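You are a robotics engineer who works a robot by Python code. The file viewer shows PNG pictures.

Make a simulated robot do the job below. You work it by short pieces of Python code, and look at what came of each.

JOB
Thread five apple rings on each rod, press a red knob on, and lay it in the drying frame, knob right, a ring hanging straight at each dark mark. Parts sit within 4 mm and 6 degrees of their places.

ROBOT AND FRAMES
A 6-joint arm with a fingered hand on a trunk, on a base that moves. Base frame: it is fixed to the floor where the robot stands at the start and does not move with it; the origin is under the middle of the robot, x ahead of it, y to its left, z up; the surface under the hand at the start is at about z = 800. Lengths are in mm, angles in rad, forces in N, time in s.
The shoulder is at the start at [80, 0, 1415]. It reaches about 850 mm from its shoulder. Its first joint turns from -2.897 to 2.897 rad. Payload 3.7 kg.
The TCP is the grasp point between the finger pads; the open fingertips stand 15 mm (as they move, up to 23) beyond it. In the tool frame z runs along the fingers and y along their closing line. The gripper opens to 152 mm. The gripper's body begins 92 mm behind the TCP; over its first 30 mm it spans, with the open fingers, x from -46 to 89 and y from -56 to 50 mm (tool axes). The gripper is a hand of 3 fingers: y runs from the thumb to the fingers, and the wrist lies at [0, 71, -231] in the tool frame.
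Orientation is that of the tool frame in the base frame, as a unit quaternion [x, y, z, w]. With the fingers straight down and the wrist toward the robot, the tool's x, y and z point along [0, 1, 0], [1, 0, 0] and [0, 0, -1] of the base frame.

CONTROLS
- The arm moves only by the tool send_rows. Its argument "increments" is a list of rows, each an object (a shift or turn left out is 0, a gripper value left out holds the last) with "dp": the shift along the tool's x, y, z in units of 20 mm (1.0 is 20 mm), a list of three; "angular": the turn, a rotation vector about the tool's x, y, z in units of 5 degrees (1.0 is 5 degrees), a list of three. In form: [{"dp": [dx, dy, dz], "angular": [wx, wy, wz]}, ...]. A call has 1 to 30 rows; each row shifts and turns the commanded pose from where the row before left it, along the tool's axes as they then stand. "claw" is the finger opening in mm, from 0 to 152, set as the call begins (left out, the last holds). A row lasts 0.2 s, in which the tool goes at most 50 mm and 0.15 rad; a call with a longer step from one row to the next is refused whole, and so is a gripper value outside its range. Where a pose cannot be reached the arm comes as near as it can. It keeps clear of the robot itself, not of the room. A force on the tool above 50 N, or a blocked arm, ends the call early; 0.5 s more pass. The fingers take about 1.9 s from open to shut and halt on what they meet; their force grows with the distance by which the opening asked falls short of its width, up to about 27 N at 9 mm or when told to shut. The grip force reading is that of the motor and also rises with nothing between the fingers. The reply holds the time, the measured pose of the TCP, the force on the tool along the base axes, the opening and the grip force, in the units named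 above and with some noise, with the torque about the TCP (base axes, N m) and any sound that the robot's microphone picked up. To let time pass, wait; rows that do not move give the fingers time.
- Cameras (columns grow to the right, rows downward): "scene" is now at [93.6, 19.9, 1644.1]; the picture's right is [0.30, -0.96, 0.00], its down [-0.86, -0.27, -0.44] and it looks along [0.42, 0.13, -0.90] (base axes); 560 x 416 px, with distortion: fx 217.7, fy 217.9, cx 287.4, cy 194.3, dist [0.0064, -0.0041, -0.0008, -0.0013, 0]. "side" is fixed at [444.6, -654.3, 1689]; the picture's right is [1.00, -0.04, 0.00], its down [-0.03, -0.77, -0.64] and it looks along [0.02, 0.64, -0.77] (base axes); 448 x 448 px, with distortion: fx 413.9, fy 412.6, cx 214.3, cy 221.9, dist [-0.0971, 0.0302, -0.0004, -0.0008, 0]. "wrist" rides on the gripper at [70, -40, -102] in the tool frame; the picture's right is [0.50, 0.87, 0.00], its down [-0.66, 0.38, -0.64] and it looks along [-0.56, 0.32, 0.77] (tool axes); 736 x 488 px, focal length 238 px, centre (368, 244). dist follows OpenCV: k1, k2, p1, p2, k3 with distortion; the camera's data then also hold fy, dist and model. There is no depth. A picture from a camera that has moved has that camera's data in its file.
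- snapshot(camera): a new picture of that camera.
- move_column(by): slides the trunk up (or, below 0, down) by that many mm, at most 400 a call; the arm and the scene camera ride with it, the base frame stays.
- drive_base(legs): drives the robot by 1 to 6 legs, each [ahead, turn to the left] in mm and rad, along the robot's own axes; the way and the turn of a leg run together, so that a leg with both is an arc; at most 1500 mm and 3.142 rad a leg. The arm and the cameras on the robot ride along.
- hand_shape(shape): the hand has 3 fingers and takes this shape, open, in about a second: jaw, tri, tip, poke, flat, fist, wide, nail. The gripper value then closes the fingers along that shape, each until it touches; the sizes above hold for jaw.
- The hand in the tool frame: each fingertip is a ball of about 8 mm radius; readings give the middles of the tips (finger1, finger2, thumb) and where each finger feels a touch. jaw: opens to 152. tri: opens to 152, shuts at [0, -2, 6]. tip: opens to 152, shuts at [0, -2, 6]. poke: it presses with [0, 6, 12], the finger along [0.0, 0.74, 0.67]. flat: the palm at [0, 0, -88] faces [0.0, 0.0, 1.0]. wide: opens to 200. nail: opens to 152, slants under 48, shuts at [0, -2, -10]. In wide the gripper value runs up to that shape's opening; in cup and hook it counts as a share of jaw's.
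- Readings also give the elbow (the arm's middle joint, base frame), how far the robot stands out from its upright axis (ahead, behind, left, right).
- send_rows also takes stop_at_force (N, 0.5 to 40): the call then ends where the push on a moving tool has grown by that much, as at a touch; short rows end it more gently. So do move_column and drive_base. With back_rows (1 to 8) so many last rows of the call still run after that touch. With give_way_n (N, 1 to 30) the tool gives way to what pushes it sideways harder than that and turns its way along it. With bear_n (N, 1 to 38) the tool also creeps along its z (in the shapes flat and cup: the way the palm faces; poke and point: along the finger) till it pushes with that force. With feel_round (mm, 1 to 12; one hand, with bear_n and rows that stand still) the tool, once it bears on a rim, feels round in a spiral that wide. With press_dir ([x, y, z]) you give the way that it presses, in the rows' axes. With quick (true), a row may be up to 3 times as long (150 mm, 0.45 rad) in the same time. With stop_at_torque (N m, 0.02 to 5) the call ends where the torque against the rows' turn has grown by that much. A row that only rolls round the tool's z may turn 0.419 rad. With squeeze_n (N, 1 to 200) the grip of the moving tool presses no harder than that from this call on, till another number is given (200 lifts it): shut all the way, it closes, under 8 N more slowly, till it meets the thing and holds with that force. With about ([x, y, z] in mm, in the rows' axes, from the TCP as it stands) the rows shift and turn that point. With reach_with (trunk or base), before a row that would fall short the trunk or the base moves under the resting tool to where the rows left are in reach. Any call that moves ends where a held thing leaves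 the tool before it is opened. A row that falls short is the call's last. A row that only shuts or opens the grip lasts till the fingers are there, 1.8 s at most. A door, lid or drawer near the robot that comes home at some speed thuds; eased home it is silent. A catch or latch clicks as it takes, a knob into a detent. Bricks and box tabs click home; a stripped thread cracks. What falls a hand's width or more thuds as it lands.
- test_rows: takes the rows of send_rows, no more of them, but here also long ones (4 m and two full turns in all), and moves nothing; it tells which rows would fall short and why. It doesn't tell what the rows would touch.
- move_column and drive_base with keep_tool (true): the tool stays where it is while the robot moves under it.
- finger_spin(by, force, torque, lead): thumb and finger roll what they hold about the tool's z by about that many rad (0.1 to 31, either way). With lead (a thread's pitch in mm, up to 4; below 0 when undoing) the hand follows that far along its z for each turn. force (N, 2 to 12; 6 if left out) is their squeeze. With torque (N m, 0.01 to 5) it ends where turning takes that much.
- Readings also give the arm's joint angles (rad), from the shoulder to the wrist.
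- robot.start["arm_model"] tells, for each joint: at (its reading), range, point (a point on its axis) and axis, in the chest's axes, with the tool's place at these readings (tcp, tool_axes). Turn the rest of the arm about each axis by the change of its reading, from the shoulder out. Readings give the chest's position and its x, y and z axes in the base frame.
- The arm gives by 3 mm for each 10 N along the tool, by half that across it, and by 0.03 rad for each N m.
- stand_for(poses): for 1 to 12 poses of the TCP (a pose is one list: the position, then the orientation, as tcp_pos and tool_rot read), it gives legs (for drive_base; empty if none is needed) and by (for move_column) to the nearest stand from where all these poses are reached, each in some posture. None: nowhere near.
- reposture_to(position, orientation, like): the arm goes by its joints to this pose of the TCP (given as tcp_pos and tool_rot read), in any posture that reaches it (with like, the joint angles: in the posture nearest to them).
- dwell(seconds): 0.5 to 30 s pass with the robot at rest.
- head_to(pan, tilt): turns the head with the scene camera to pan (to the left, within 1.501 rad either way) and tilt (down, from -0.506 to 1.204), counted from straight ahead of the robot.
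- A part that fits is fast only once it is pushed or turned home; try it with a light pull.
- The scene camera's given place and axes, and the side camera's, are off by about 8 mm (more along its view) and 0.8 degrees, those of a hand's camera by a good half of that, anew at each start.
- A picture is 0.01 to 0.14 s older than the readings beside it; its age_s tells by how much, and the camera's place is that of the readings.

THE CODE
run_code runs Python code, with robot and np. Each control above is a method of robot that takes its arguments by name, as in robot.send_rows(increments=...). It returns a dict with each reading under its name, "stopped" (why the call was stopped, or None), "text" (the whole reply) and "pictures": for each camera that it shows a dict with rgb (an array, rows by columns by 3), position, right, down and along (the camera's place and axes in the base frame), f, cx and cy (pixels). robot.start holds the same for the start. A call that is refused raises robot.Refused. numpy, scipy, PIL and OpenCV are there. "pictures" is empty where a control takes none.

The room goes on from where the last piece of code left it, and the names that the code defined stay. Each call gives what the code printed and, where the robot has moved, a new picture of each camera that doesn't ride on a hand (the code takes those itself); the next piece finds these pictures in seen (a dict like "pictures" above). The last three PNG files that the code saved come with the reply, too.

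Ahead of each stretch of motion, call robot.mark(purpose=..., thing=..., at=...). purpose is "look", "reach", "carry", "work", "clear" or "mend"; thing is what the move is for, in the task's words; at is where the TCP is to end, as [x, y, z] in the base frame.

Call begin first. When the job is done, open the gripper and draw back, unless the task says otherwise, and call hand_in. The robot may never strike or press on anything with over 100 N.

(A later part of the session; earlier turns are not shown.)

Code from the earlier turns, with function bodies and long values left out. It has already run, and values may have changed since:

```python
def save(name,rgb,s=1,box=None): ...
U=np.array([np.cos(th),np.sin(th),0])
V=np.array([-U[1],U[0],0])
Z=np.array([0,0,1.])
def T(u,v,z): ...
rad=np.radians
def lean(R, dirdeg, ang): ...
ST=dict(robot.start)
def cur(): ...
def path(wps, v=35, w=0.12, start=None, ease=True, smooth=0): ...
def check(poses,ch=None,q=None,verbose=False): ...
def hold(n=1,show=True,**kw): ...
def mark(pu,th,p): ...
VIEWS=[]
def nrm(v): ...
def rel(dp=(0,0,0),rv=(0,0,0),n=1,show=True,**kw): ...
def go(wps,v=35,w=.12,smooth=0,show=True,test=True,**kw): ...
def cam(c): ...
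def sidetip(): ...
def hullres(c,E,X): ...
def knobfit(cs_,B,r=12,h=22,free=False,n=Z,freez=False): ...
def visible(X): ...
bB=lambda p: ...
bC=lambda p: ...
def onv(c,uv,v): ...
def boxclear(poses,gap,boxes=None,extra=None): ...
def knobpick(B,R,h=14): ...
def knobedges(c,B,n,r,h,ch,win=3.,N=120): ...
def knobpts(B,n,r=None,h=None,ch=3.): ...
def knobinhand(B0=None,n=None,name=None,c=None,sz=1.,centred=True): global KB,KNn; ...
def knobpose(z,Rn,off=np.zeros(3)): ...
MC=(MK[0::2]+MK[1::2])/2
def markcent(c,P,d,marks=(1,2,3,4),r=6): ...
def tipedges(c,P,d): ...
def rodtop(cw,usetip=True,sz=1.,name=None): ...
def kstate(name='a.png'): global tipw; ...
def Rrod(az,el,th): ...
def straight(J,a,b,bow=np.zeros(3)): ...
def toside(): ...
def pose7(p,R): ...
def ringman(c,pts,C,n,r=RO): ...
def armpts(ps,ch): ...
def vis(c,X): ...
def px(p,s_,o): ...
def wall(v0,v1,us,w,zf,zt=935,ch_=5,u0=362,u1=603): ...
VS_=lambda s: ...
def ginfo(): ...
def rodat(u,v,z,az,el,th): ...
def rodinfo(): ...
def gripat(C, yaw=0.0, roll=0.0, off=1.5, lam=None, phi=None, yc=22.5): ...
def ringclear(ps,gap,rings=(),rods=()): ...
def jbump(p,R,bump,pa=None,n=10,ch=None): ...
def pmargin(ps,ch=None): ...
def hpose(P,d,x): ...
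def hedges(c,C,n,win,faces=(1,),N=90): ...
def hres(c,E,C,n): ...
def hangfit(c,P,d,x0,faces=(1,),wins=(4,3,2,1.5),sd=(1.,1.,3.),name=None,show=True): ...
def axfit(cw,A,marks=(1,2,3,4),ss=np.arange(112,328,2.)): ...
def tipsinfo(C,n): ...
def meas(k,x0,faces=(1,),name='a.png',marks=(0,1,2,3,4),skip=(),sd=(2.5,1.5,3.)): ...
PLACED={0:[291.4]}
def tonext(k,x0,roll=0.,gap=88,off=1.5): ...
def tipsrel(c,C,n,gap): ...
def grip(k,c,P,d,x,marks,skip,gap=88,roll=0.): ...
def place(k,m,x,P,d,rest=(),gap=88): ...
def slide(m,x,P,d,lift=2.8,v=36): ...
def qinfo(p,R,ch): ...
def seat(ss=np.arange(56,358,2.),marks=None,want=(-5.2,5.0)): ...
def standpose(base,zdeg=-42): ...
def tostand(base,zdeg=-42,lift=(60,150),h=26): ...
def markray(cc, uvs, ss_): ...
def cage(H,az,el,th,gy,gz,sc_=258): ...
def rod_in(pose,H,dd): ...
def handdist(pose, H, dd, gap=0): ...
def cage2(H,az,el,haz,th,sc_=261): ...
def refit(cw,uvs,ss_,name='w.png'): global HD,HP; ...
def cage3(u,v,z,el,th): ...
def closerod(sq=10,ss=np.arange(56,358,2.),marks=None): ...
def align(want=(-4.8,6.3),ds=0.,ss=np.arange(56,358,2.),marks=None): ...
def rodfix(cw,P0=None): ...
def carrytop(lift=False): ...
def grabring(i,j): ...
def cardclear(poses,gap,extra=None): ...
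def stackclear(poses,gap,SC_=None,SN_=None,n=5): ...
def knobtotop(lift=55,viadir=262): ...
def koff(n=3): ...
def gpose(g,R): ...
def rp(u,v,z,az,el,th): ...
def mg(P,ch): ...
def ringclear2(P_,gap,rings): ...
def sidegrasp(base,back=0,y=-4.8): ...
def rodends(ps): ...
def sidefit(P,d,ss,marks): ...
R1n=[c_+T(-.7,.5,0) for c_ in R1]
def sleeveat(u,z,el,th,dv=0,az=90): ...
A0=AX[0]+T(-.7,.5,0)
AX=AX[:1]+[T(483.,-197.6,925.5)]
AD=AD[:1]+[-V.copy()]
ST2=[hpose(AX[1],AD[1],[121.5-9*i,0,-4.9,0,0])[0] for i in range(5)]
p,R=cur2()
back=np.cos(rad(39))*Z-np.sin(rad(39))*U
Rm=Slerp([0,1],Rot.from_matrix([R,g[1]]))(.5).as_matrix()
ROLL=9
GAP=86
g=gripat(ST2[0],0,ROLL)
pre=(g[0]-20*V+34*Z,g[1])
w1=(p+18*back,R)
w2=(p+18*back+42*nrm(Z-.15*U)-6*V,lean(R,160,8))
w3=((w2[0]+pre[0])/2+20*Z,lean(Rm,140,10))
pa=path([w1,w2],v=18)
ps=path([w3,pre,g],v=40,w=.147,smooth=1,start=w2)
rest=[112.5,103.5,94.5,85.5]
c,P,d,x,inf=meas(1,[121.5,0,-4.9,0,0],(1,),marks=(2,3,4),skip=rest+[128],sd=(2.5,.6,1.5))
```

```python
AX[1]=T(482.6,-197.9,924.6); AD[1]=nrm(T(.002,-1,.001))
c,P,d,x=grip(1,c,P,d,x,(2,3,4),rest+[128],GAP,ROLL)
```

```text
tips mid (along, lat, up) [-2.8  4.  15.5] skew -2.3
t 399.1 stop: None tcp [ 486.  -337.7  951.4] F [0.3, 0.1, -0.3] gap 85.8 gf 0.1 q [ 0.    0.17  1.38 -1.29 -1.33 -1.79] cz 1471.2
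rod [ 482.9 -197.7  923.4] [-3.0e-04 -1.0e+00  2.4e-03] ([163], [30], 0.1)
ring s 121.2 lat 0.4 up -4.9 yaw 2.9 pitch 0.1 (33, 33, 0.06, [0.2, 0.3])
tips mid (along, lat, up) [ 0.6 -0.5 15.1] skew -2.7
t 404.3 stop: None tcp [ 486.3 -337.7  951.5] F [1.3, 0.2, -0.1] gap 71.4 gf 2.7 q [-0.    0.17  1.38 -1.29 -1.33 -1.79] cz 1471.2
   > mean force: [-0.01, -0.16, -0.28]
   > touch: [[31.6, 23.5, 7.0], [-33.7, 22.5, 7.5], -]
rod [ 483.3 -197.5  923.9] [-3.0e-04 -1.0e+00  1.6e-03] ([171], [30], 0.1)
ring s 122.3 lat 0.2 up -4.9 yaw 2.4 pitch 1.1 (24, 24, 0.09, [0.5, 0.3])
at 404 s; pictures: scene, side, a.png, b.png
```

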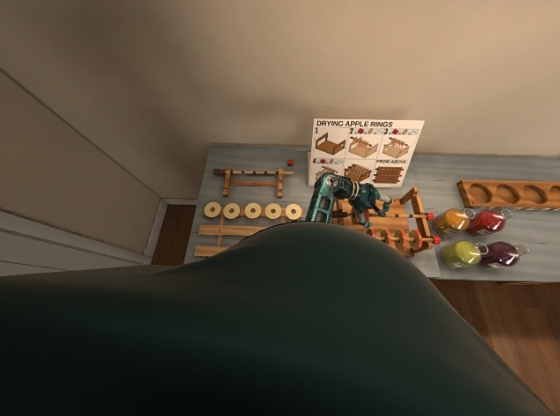

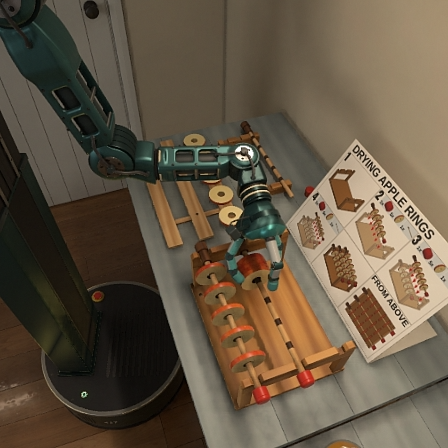

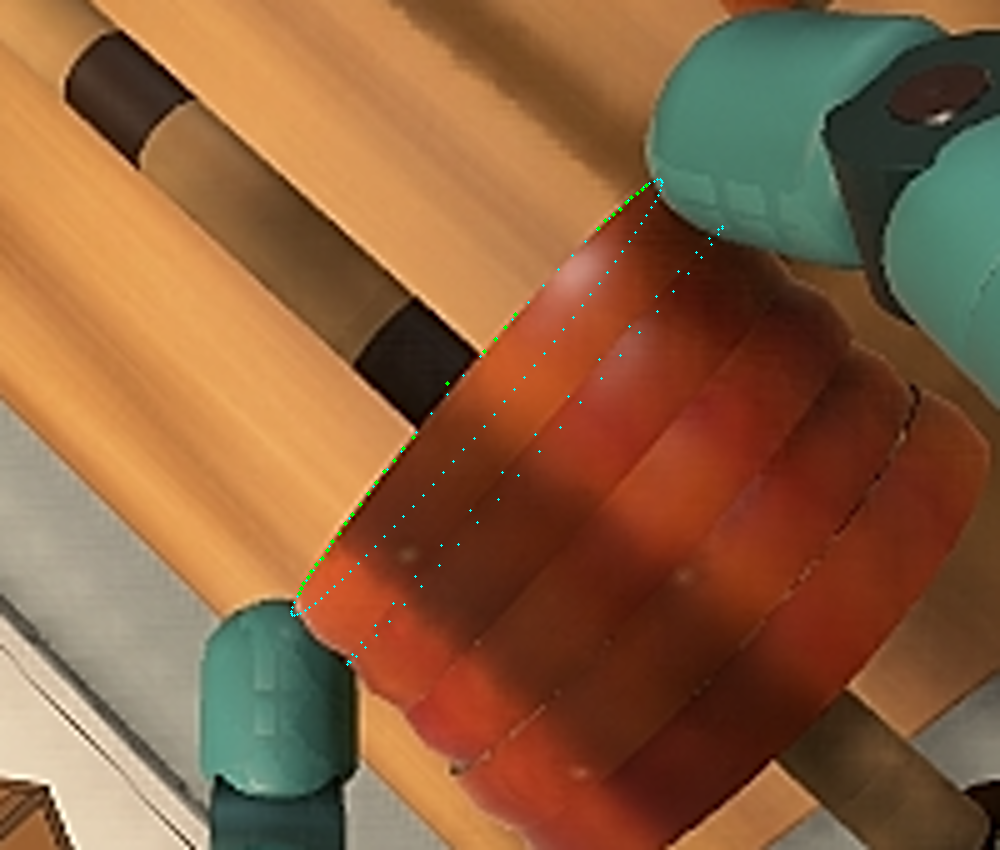

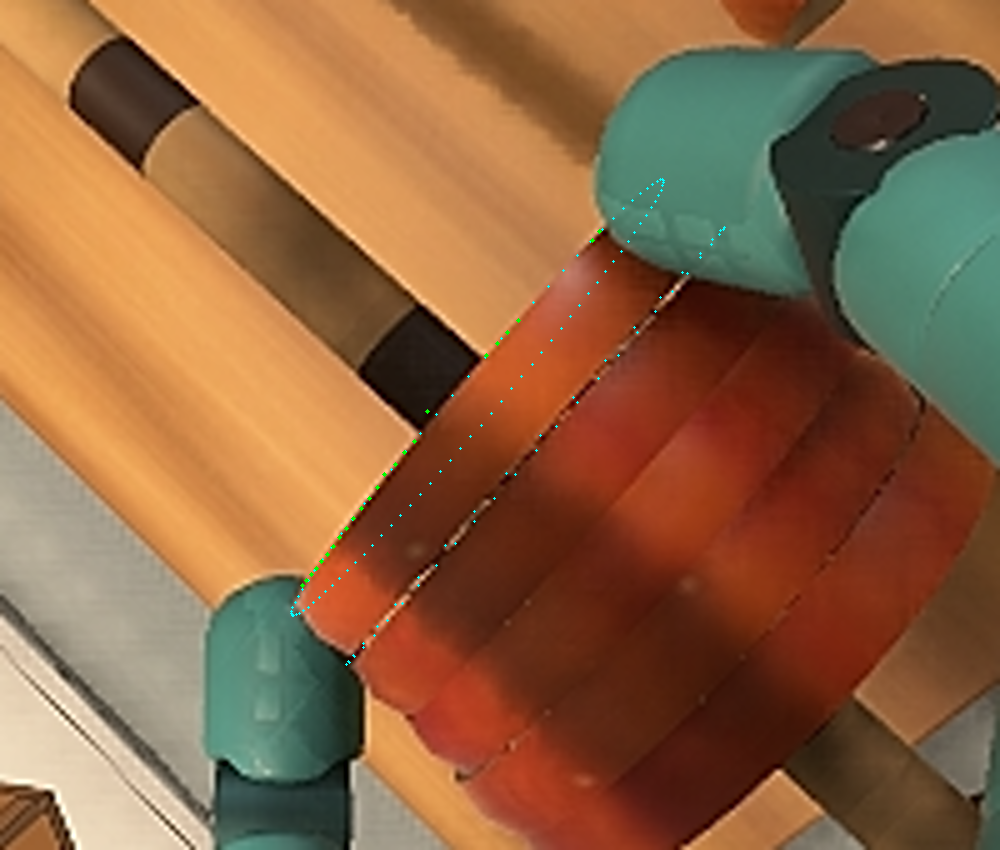

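```python
c,x=place(1,4,x,P,d,rest,GAP)
```

```text
t 406.4 stop: None tcp [ 482.6 -506.6  953.5] F [-0.1, 0.3, 0.7] gap 71.5 gf 3.3 q [ 0.38  0.47  0.93 -1.35 -0.97 -1.71] cz 1471.2
   > touch: [[31.7, 23.2, 7.4], [-33.3, 24.0, 8.0], -]
rod [ 482.4 -196.3  923.8] [ 0.0017 -1.      0.0022] ([69], [20], 0.08)
ring s 291.6 lat -3.1 up -2.7 yaw -0.3 pitch 0.4 (62, 62, 0.17, [0.3, 0.2])
t 407.5 stop: None tcp [ 483.1 -507.4  951.9] F [0.2, -0.2, 0.6] gap 86.1 gf 0.1 q [ 0.38  0.47  0.92 -1.36 -0.97 -1.71] cz 1471.2
   > mean force: [0.29, 0.16, 0.64]
rod [ 483.3 -196.8  924. ] [ 1.2e-03 -1.0e+00  2.0e-04] ([64], [20], 0.07)
ring s 291.1 lat -1.2 up -5.1 yaw 0.5 pitch -0.1 (91, 89, 0.1, [0.1, 0.1])
placed 4 error 1.0 yaw 0.5
at 408 s; pictures: scene, side, a.png
```

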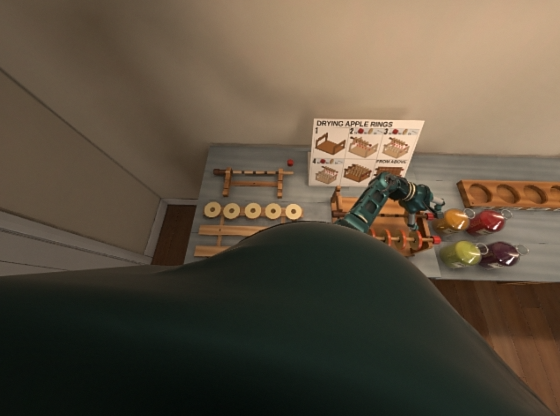

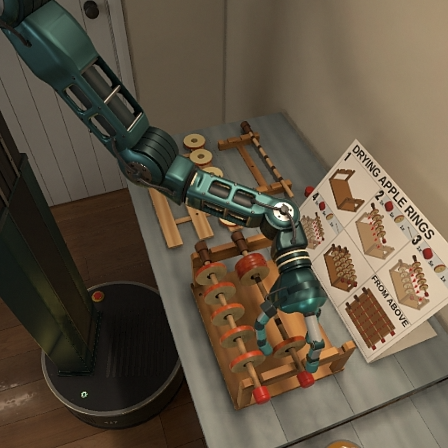

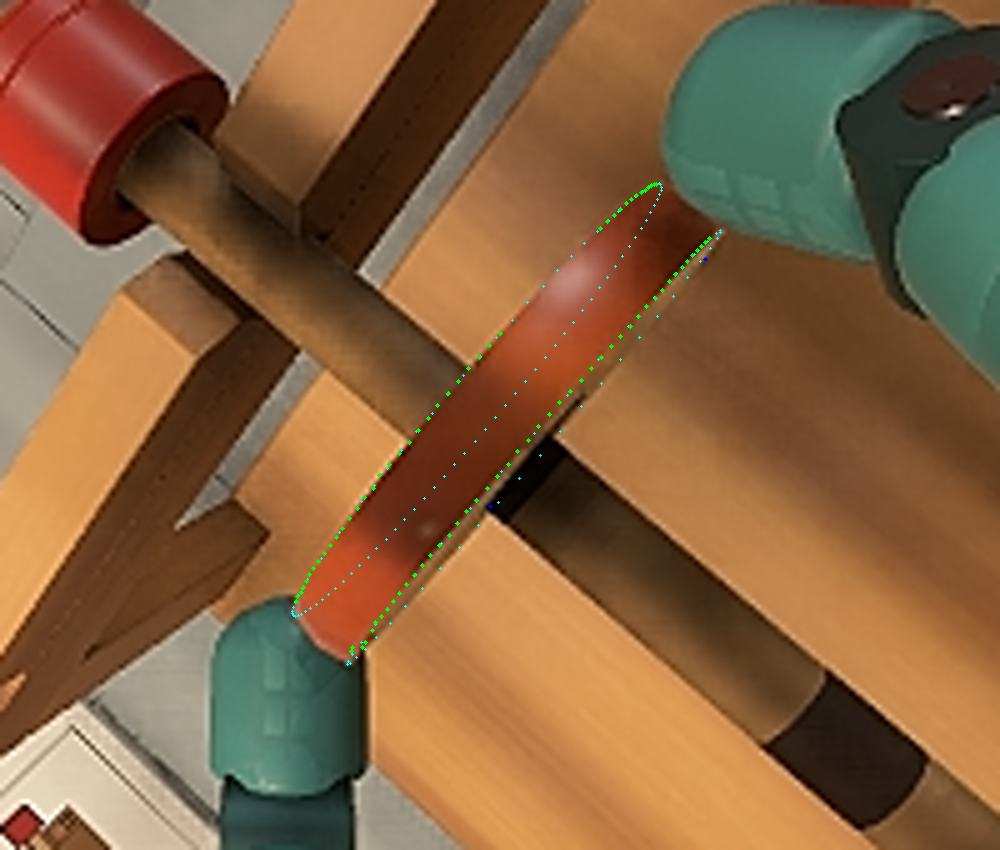

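```python
def spread(k,m,x0,rest,off=1.9):
    tonext(k,x0,ROLL,GAP,off)
    skip=list(rest)+PLACED[k]+[x0[0]+6]; mk=tuple(i for i in range(5) if all(abs(MC[i]-a_)>12 for a_ in skip+[x0[0]]))
    c,P,d,x,inf=meas(k,x0,(1,),marks=mk,skip=skip,sd=(2.5,.6,1.5)); assert inf and inf[0]>15 and inf[2]<.3 and abs(x[0]-x0[0])<4
    c,P,d,x=grip(k,c,P,d,x,mk,skip,GAP,ROLL); x1=x.copy()
    c,x=place(k,m,x,P,d,rest,GAP); return x1
x1=spread(1,3,[112.3,0,-4.9,2.5,0],[103.3,94.3,85.3])
```

```text
t 409.5 stop: None tcp [ 490.2 -327.8  954.9] F [0.6, -0.1, 0.0] gap 85.7 gf 0.0 q [-0.03  0.15  1.43 -1.28 -1.32 -1.81] cz 1471.2
rod [ 484.  -197.2  924.1] [-1.e-04 -1.e+00 -7.e-04] ([138], [30], 0.1)
ring s 112.1 lat 0.3 up -4.9 yaw 2.7 pitch -0.3 (33, 33, 0.07, [0.2, 0.3])
tips mid (along, lat, up) [-0.1  3.4 17.7] skew -0.2
t 410.1 stop: None tcp [ 489.9 -328.7  951.5] F [0.6, 0.2, 0.0] gap 85.7 gf 0.0 q [-0.03  0.15  1.41 -1.28 -1.32 -1.79] cz 1471.2
rod [ 483.8 -198.4  924.3] [ 4.0e-04 -1.0e+00  1.2e-03] ([128], [30], 0.09)
ring s 112.2 lat -0.5 up -4.9 yaw 2.5 pitch -0.2 (35, 35, 0.08, [0.2, 0.4])
tips mid (along, lat, up) [-2.3  3.1 12.7] skew -0.1
t 415.2 stop: None tcp [ 491.1 -328.3  951.6] F [-0.8, 0.7, 0.5] gap 71.4 gf 3.3 q [-0.03  0.15  1.41 -1.28 -1.32 -1.79] cz 1471.2
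   > mean force: [-0.06, 0.11, -0.14]
   > touch: [[33.4, 23.8, 7.6], [-33.2, 23.6, 7.0], -]
rod [ 484.2 -198.   924.4] [ 1.0e-04 -1.0e+00  1.4e-03] ([134], [30], 0.08)
ring s 113.3 lat 0.2 up -4.9 yaw 3.0 pitch 0.9 (31, 31, 0.11, [0.4, 0.4])
t 417.1 stop: None tcp [ 488.7 -451.7  950.3] F [0.3, 0.7, -0.1] gap 71.6 gf 2.9 q [ 0.27  0.34  1.13 -1.31 -1.06 -1.77] cz 1471.2
   > touch: [[33.2, 24.2, 7.8], [-32.4, 23.3, 6.2], -]
rod [ 484.2 -197.1  924.2] [ 8.e-04 -1.e+00 -2.e-04] ([75], [10], 0.12)
ring s 237.8 lat -1.0 up -2.8 yaw 0.3 pitch 0.9 (62, 61, 0.2, [0.2, 0.2])
t 418.0 stop: None tcp [ 488.9 -451.6  950.2] F [0.0, -0.3, 0.7] gap 85.3 gf 0.1 q [ 0.27  0.34  1.13 -1.31 -1.06 -1.77] cz 1471.2
   > mean force: [-0.02, -0.37, 0.1]
rod [ 484.  -197.3  924.2] [ 2.e-04 -1.e+00 -4.e-04] ([78], [10], 0.1)
ring s 237.4 lat -1.3 up -5.0 yaw -0.2 pitch -0.2 (87, 83, 0.1, [0.1, 0.2])
placed 3 error -0.3 yaw -0.2
at 418 s; pictures: scene, side, b.png, a.png
```

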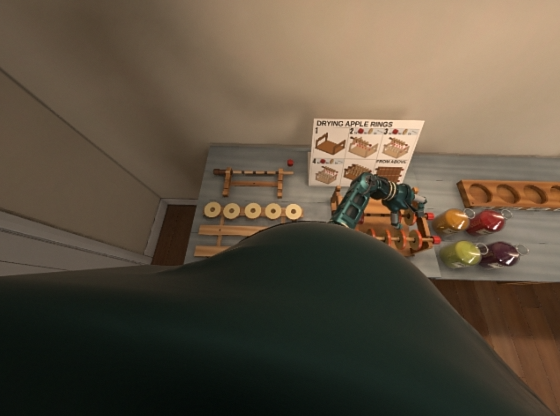

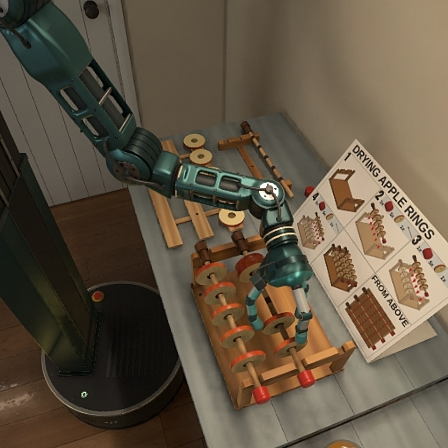

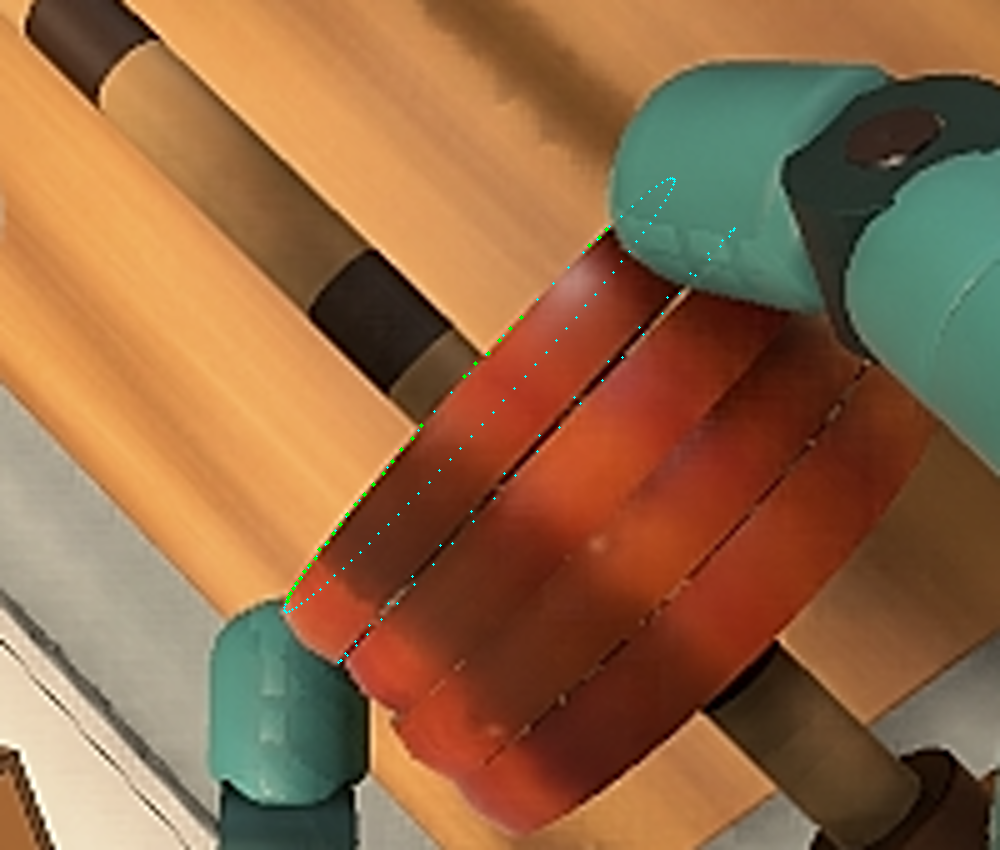

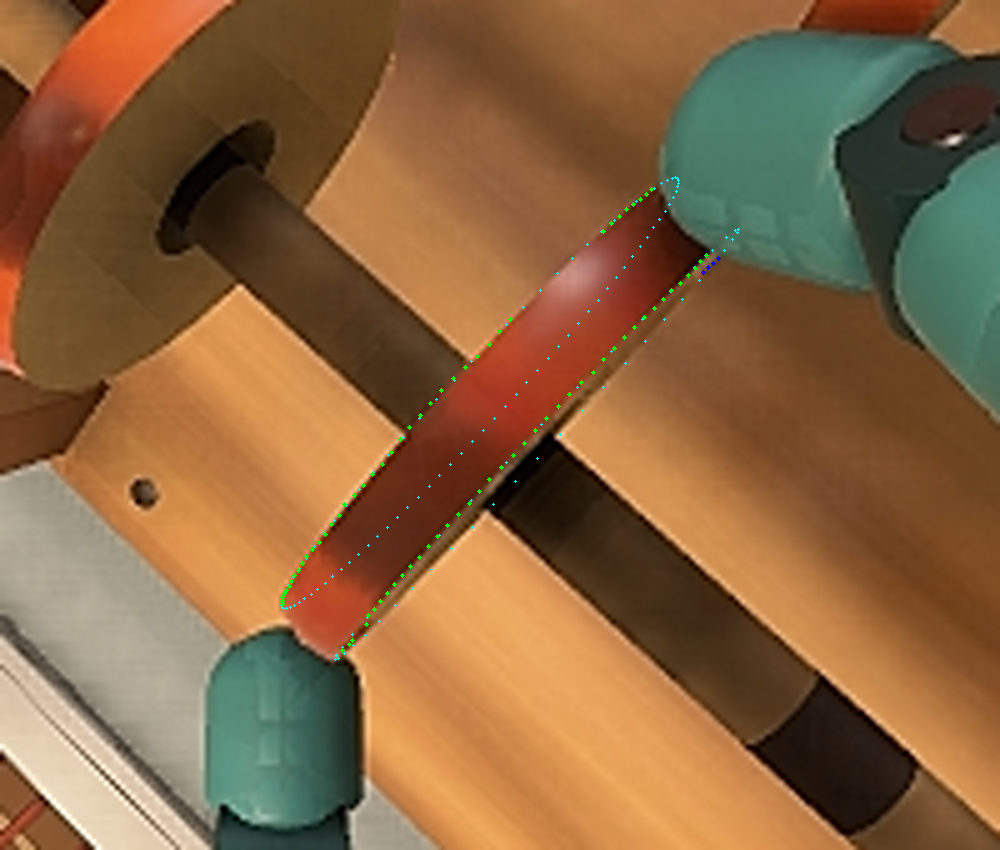

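```python
AX[1]=T(483.4,-197.6,923.7); AD[1]=nrm(T(.0005,-1,.0005))
x1=spread(1,2,[103.1,0,-4.9,2.5,0],[94.1,85.1])
```

```text
t 419.5 stop: None tcp [ 491.8 -321.5  951.4] F [-0.3, -0.8, -0.4] gap 85.4 gf 0.0 q [-0.05  0.15  1.41 -1.29 -1.34 -1.79] cz 1471.2
rod [ 484.5 -198.1  923.2] [ 4.0e-04 -1.0e+00  2.3e-03] ([102], [20], 0.09)
ring s 103.2 lat -1.1 up -4.9 yaw 2.1 pitch 0.0 (36, 36, 0.08, [0.2, 0.1])
tips mid (along, lat, up) [ 1.3  4.2 13.3] skew 0.4
t 420.2 stop: None tcp [ 489.8 -319.6  953.2] F [0.3, -0.4, -0.4] gap 85.4 gf 0.2 q [-0.05  0.15  1.42 -1.29 -1.34 -1.79] cz 1471.2
rod [ 483.9 -198.3  924.6] [-1.e-04 -1.e+00  1.e-03] ([98], [20], 0.07)
ring s 103.2 lat -1.3 up -4.9 yaw 2.1 pitch -0.2 (40, 40, 0.09, [0.2, 0.1])
tips mid (along, lat, up) [ 0.   2.1 12.7] skew 0.4
t 421.5 stop: None tcp [ 489.9 -319.7  953.1] F [-0.2, 0.4, -0.7] gap 70.1 gf 3.4 q [-0.05  0.15  1.42 -1.29 -1.34 -1.79] cz 1471.2
   > mean force: [-0.09, -0.02, 0.25]
   > touch: [[32.9, 23.6, 6.7], [-32.1, 23.4, 6.6], -]
rod [ 484.  -198.3  924.5] [-1.e-04 -1.e+00  8.e-04] ([102], [20], 0.09)
ring s 103.7 lat 0.1 up -4.9 yaw 2.6 pitch -0.2 (30, 30, 0.09, [0.3, 0.3])
t 423.1 stop: None tcp [ 488.5 -402.6  953.5] F [0.1, 0.4, 0.4] gap 69.9 gf 3.2 q [ 0.16  0.26  1.27 -1.29 -1.18 -1.8 ] cz 1471.2
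   > touch: [[32.8, 22.8, 7.0], [-31.8, 23.3, 6.9], -]
rod [ 484.7 -197.6  924.7] [ 3.e-04 -1.e+00 -3.e-04] ([85], [10], 0.1)
ring s 187.3 lat -1.2 up -4.8 yaw -0.2 pitch 1.1 (65, 65, 0.09, [0.3, 0.2])
t 424.2 stop: None tcp [ 488.3 -402.7  953.5] F [-0.4, 0.0, 0.5] gap 85.5 gf 0.0 q [ 0.16  0.26  1.27 -1.29 -1.17 -1.8 ] cz 1471.2
   > mean force: [0.18, 0.1, 0.08]
rod [ 484.7 -197.7  924.6] [ 9.e-04 -1.e+00  4.e-04] ([85], [10], 0.08)
ring s 186.8 lat -0.9 up -4.9 yaw -0.5 pitch 0.1 (90, 88, 0.19, [0.1, 0.1])
placed 2 error 1.5 yaw -0.5
at 424 s; pictures: scene, side, b.png, a.png
```

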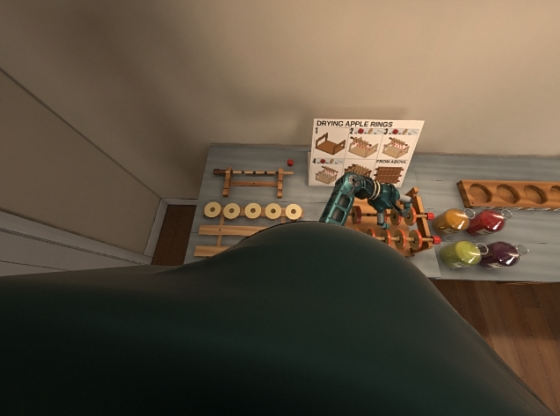

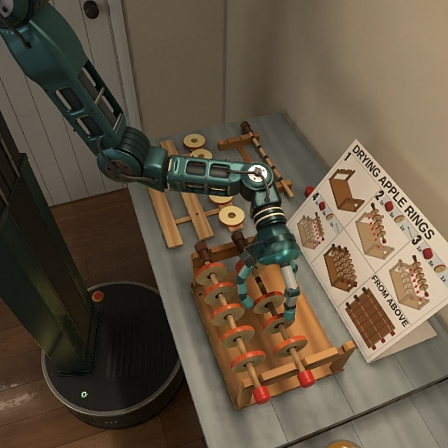

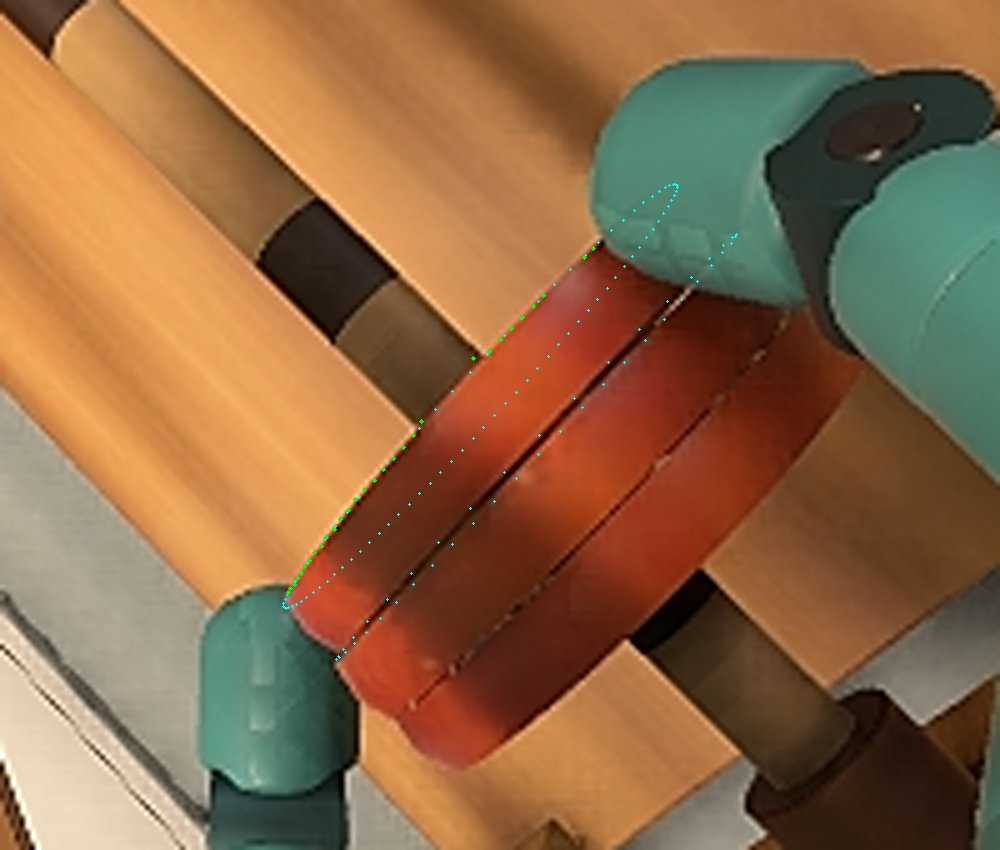

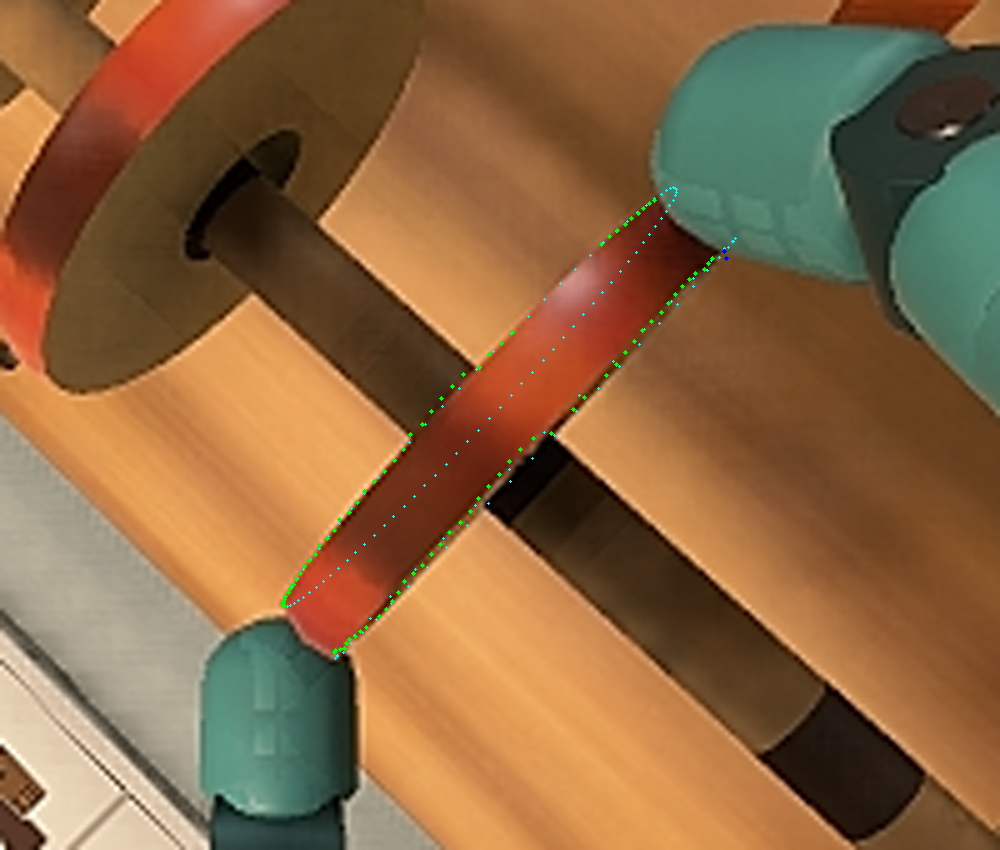

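```python
x1=spread(1,1,[94.1,0,-4.9,2.2,0],[85.1],off=1.6)
```

```text
t 425.5 stop: None tcp [ 489.8 -309.1  952.9] F [-0.1, 0.8, 0.1] gap 85.6 gf 0.1 q [-0.08  0.14  1.43 -1.29 -1.38 -1.78] cz 1471.2
rod [ 484.9 -197.9  924. ] [-1.7e-03 -1.0e+00  9.0e-04] ([75], [10], 0.11)
ring s 94.1 lat 0.2 up -4.9 yaw 1.8 pitch -0.2 (40, 40, 0.1, [0.2, 0.2])
tips mid (along, lat, up) [-1.   0.9 15.2] skew 0.2
t 427.1 stop: None tcp [ 489.7 -309.6  953.3] F [-0.3, 0.8, 0.7] gap 69.8 gf 2.9 q [-0.08  0.14  1.43 -1.29 -1.38 -1.79] cz 1471.2
   > mean force: [-0.02, -0.02, 0.4]
   > touch: [[31.5, 22.9, 7.7], [-33.5, 23.2, 8.4], -]
rod [ 484.5 -198.8  924. ] [-2.0e-04 -1.0e+00  1.1e-03] ([74], [10], 0.12)
ring s 95.3 lat -0.3 up -4.9 yaw 1.5 pitch -0.0 (35, 35, 0.07, [0.3, 0.2])
t 428.6 stop: None tcp [ 488.7 -346.1  952.3] F [-0.3, -0.1, -0.1] gap 66.7 gf 0.1 q [ 0.02  0.18  1.39 -1.28 -1.31 -1.8 ] cz 1471.0
rod [ 483.  -198.3  923.4] [ 0.0025 -1.      0.0034] ([67], [5], 0.1)
ring s 133.9 lat 0.0 up -4.9 yaw 2.0 pitch 0.4 (9, 1, 0.45, [0.1, 0.5])
Traceback (most recent call last):
  File "code217", line 1, in <module>
    x1=spread(1,1,[94.1,0,-4.9,2.2,0],[85.1],off=1.6)
  File "code215", line 6, in spread
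    c,x=place(k,m,x,P,d,rest,GAP); return x1
        ~~~~~^^^^^^^^^^^^^^^^^^^^
  File "code130", line 16, in place
    c,P,d,x,inf=meas(k,[MC[m],0,-4.9,0,0],(1,-1),**kw); assert inf and inf[0]>15 and inf[2]<.3 and abs(x[0]-MC[m])<6
                                                               ^^^^^^^^^^^^^^^^^^^^^^^^^^^^^^^^^^^^^^^^^^^^^^^^^^^^^
AssertionError
at 429 s; pictures: scene, side, b.png, a.png
```

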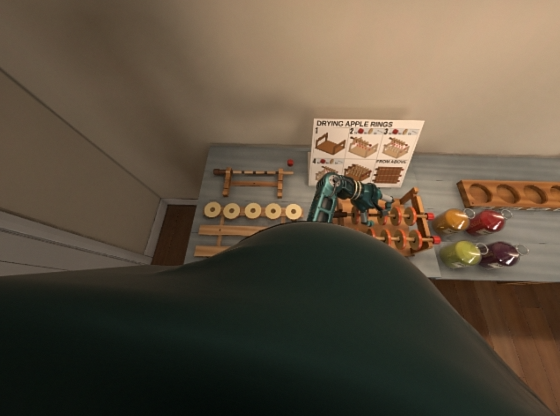

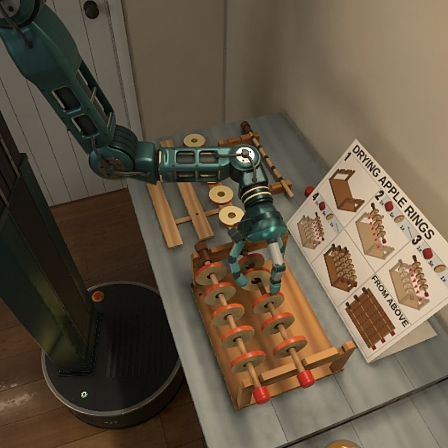

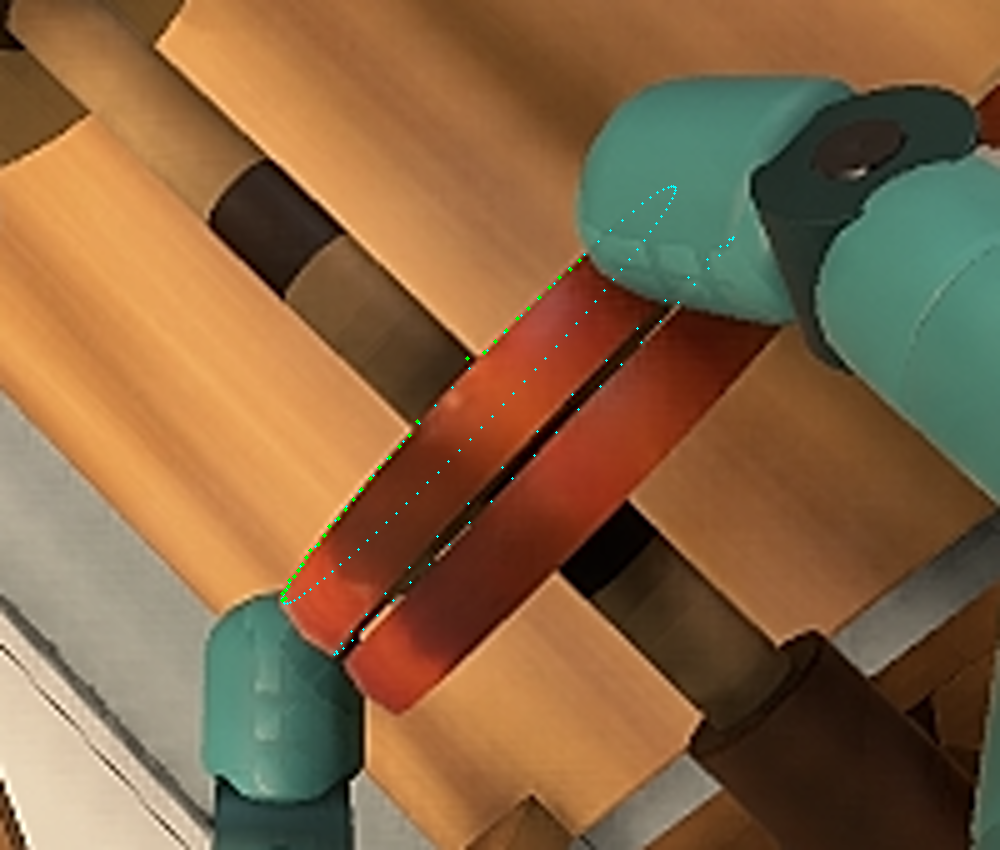

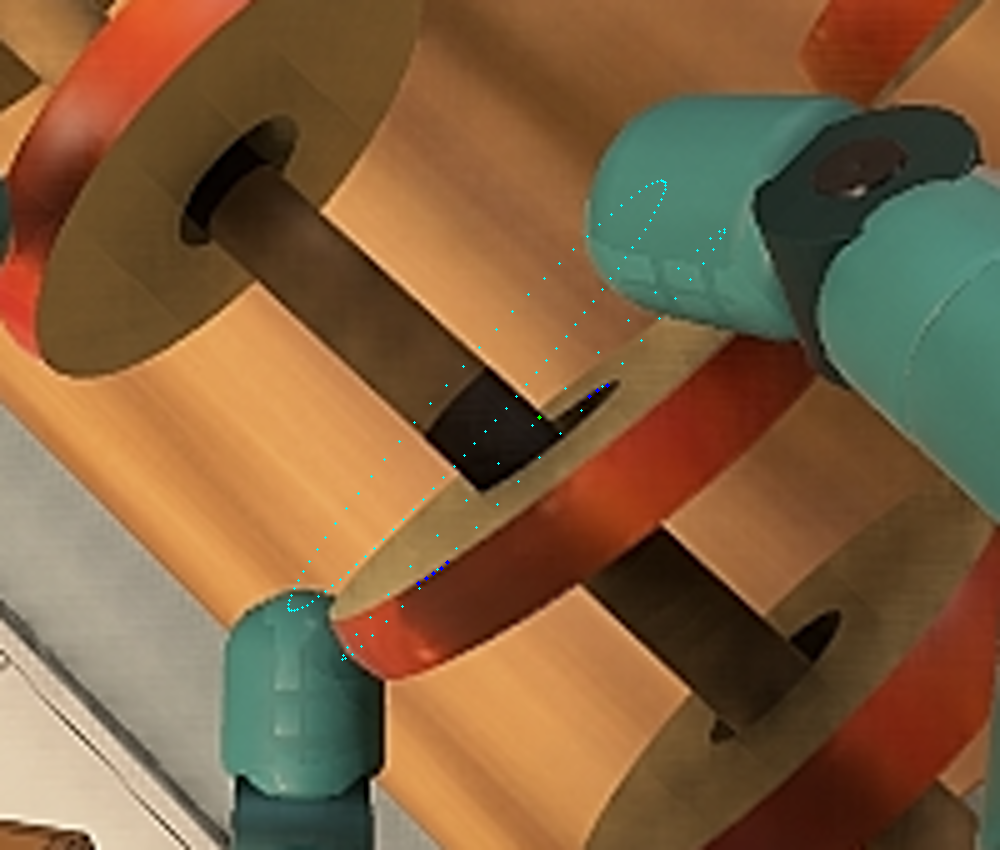

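```python
res=[]
for s_ in(116,120,124):
    for yw in(-20,-10,10,20):
        xx,inf=hangfit(cam(c:=VIEWS[-1]),P,d,[s_,0,-4.9,yw,0],faces=(1,-1),sd=(2.5,.6,1.5),show=False,wins=(6,4,3,2,1.5))
        if inf: res.append((inf[0]/(1+(inf[2]/.15)**2),xx.round(1),inf))
res.sort(key=lambda t:-t[0]); print(res[:3]); x0=res[0][1]
c,P,d,x,inf=meas(1,x0,(1,-1),marks=(1,),skip=[85.1]+PLACED[1],sd=(2.5,.6,1.5)); tipsrel(c,*hpose(P,d,x),67); print(ST['fingertips'])
```

```text
[(60.726643598615915, array([125.6,  -2.3,  -5.1, -10.4,   6.6]), (78, 77, 0.08, [0.1, 0.2])), (53.99999999999999, array([125.7,  -2.1,  -5.2, -10.5,   6.5]), (78, 77, 0.1, [0.2, 0.2])), (53.99999999999999, array([125.7,  -2.1,  -5.2, -10.5,   6.6]), (78, 77, 0.1, [0.2, 0.2]))]
rod [ 483.  -198.3  923.3] [ 0.002  -1.      0.0049] ([69], [5], 0.1)
ring s 124.7 lat -2.4 up -4.7 yaw -10.7 pitch 6.2 (79, 78, 0.09, [0.2, 0.2])
tips mid (along, lat, up) [ 8.5  4.2 17.5] skew 12.1
[[35.1, 20.9, 7.2], [-36.3, 21.3, 6.3], [0.0, -41.1, 6.0]]
at 429 s; pictures: a.png
```

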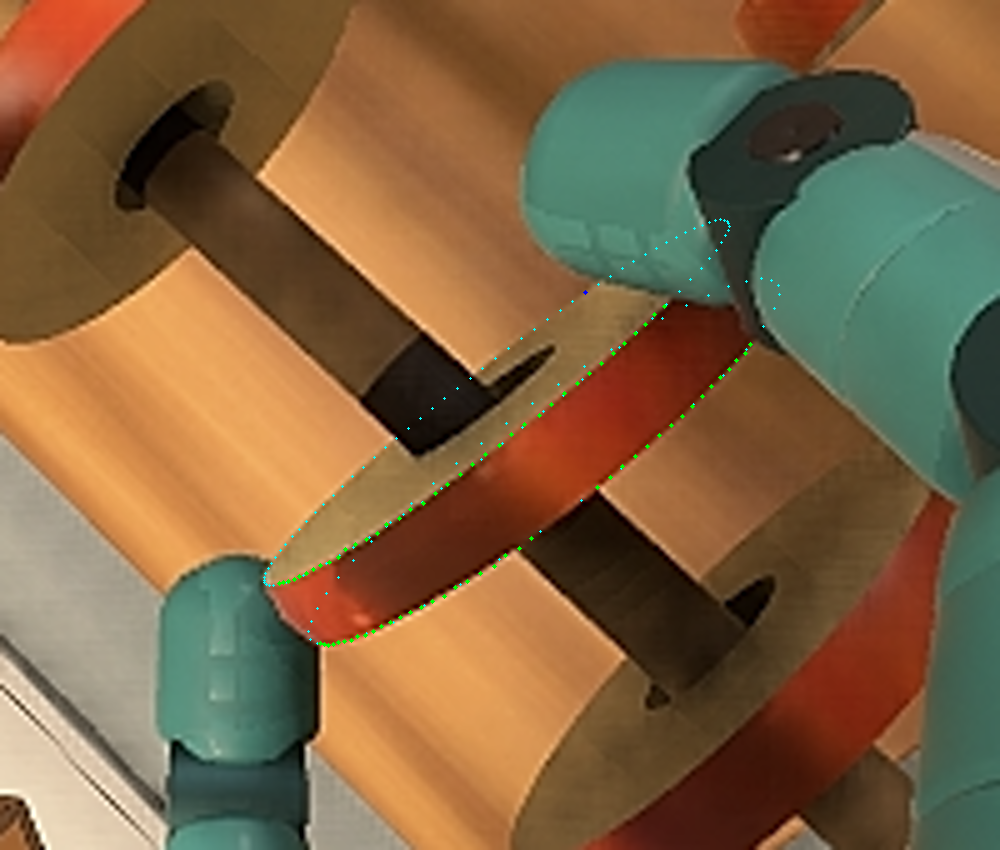

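```python
mark('mend','apple ring',gripat(hpose(P,d,x)[0],x[3],ROLL)[0])
hold(1,claw=GAP); c,P,d,x,inf=meas(1,x,(1,-1),marks=(1,),skip=[85.1]+PLACED[1],sd=(2.5,.6,1.5)); tipsrel(c,*hpose(P,d,x),GAP)
g=gripat(hpose(P,d,x)[0],x[3],ROLL,.3); print(ringclear2(g,GAP,R1n),ringclear([g],GAP,[hpose(P,d,[s_,0,-4.9,0,0])[0] for s_ in [85.1]+PLACED[1]]))
```

```text
t 430.2 stop: None tcp [ 488.7 -346.1  952.3] F [-0.7, 0.1, 0.7] gap 85.3 gf 0.0 q [ 0.02  0.18  1.38 -1.29 -1.3  -1.8 ] cz 1471.0
   > mean force: [-0.27, 0.01, -0.06]
rod [ 483.5 -198.4  923.5] [ 0.0015 -1.      0.0032] ([71], [5], 0.09)
ring s 123.9 lat 0.3 up -5.9 yaw -9.4 pitch 0.5 (94, 91, 0.16, [0.1, 0.1])
tips mid (along, lat, up) [ 4.4 -0.1 16. ] skew 10.0
{'body': 88, 'cam': 98, 'neck': 128, 'wrist': 174, 'f1': 11, 'f2': 90, 'thumb': 58} [9]
at 431 s; pictures: scene, side, a.png
```

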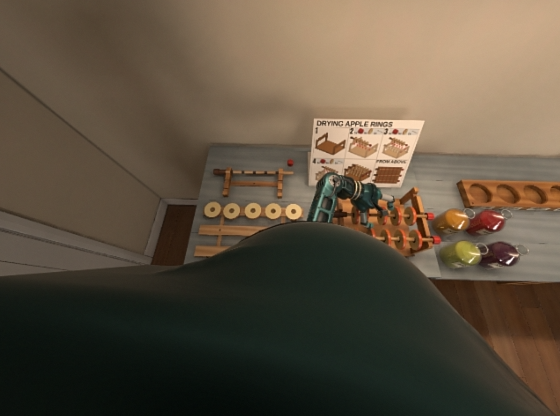

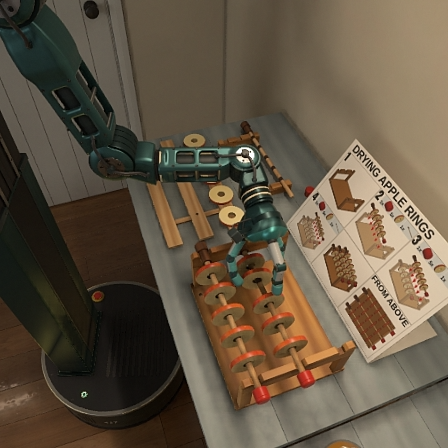

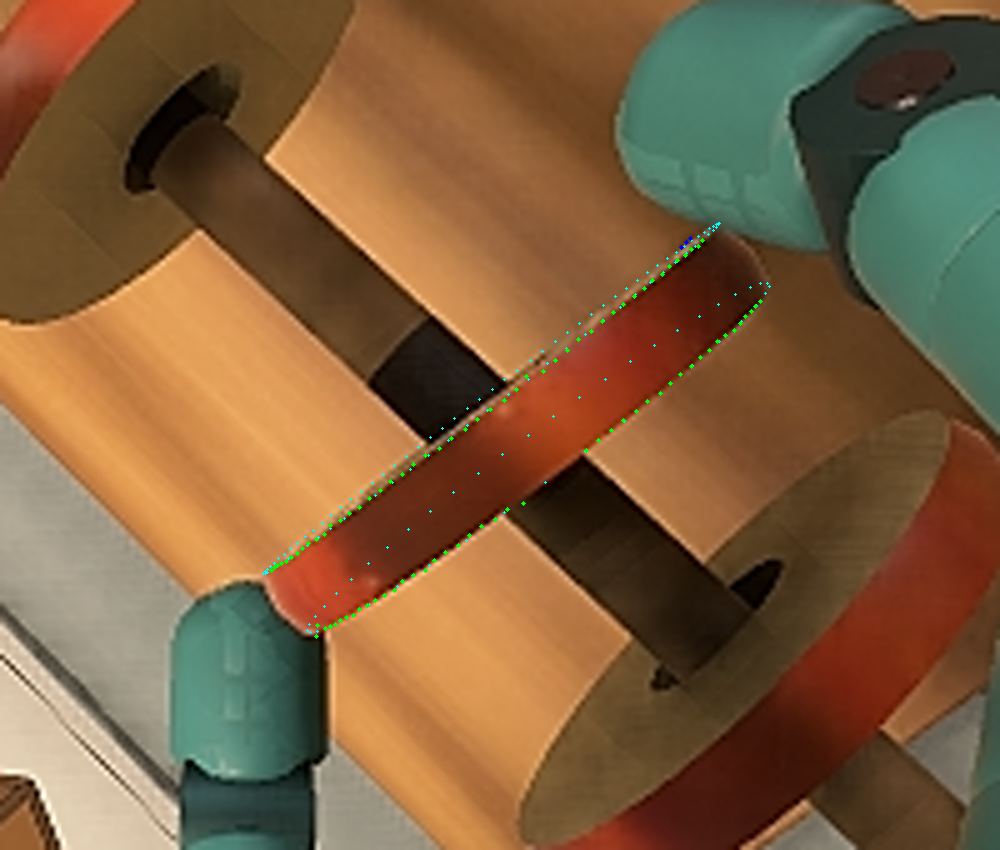

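```python
def grip(k,c,P,d,x,marks,skip,gap=88,roll=0.,wa=-1.,h=12.5,faces=(1,)):
    C,n=hpose(P,d,x); o=tipsrel(c,C,n,gap); l=nrm(np.cross(Z,n))
    want=np.array([wa,h*np.sin(rad(roll)),h*np.cos(rad(roll))]); e=want-o
    if abs(e[0])>1.4 or abs(e[1])>2.5 or e[2]>3.5 or e[2]<-2.4:
        rel(cur()[1].T@(e[0]*n+e[1]*l+e[2]*Z)); c,P,d,x,inf=meas(k,x,faces,marks=marks,skip=skip,sd=(2.5,.6,1.5)); tipsrel(c,*hpose(P,d,x),gap)
    hold(1,claw=67,squeeze_n=3)
    c,P,d,x,inf=meas(k,x,faces,marks=marks,skip=skip,sd=(2.5,.6,1.5),name='b.png'); t=ST.get('touch'); tipsrel(c,*hpose(P,d,x),ST['finger_gap']); assert inf and t[0] is not None and t[1] is not None and abs(x[4])<6
    return c,P,d,x
g=gripat(hpose(P,d,x)[0],x[3],ROLL,.2); g=(g[0]-1.5*Z,g[1]); go([g],v=6,w=.07)
skip=[85.1]+PLACED[1]; c,P,d,x,inf=meas(1,x,(1,-1),marks=(1,),skip=skip,sd=(2.5,.6,1.5))
c,P,d,x=grip(1,c,P,d,x,(1,),skip,GAP,ROLL,wa=-2.4,faces=(1,-1))
```

```text
t 431.7 stop: None tcp [ 487.1 -338.8  951.2] F [-0.1, -0.2, 0.0] gap 85.2 gf 0.1 q [-0.01  0.28  1.23 -1.3  -1.49 -1.69] cz 1471.0
rod [ 484.4 -198.7  924.5] [-1.0e-04 -1.0e+00  1.4e-03] ([67], [5], 0.1)
ring s 123.6 lat -0.4 up -5.2 yaw -9.5 pitch -0.0 (88, 87, 0.11, [0.2, 0.2])
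tips mid (along, lat, up) [-4.1  2.1 11.7] skew 0.1
t 432.1 stop: None tcp [ 487.4 -339.8  950.8] F [0.1, 0.1, 0.5] gap 85.2 gf 0.0 q [-0.    0.28  1.22 -1.3  -1.48 -1.69] cz 1470.7
rod [ 483.3 -198.5  924.7] [ 0.0016 -1.      0.0019] ([68], [5], 0.13)
ring s 123.1 lat -0.2 up -5.0 yaw -9.0 pitch -1.1 (85, 83, 0.19, [0.2, 0.1])
tips mid (along, lat, up) [-1.6  2.  12.2] skew -0.6
t 437.3 stop: None tcp [ 487.5 -339.7  950.9] F [-0.5, 0.9, 0.5] gap 71.3 gf 3.0 q [-0.    0.28  1.22 -1.3  -1.48 -1.69] cz 1470.7
   > mean force: [0.0, 0.02, 0.22]
   > touch: [[33.9, 23.5, 7.8], [-32.6, 23.3, 7.2], -]
rod [ 483.5 -198.   924.6] [ 0.0015 -1.      0.002 ] ([61], [5], 0.11)
ring s 123.7 lat 0.7 up -5.0 yaw -8.8 pitch -1.0 (62, 62, 0.11, [0.3, 0.3])
tips mid (along, lat, up) [ 1.4  1.4 14.2] skew -0.8
at 437 s; pictures: scene, side, a.png, b.png
```

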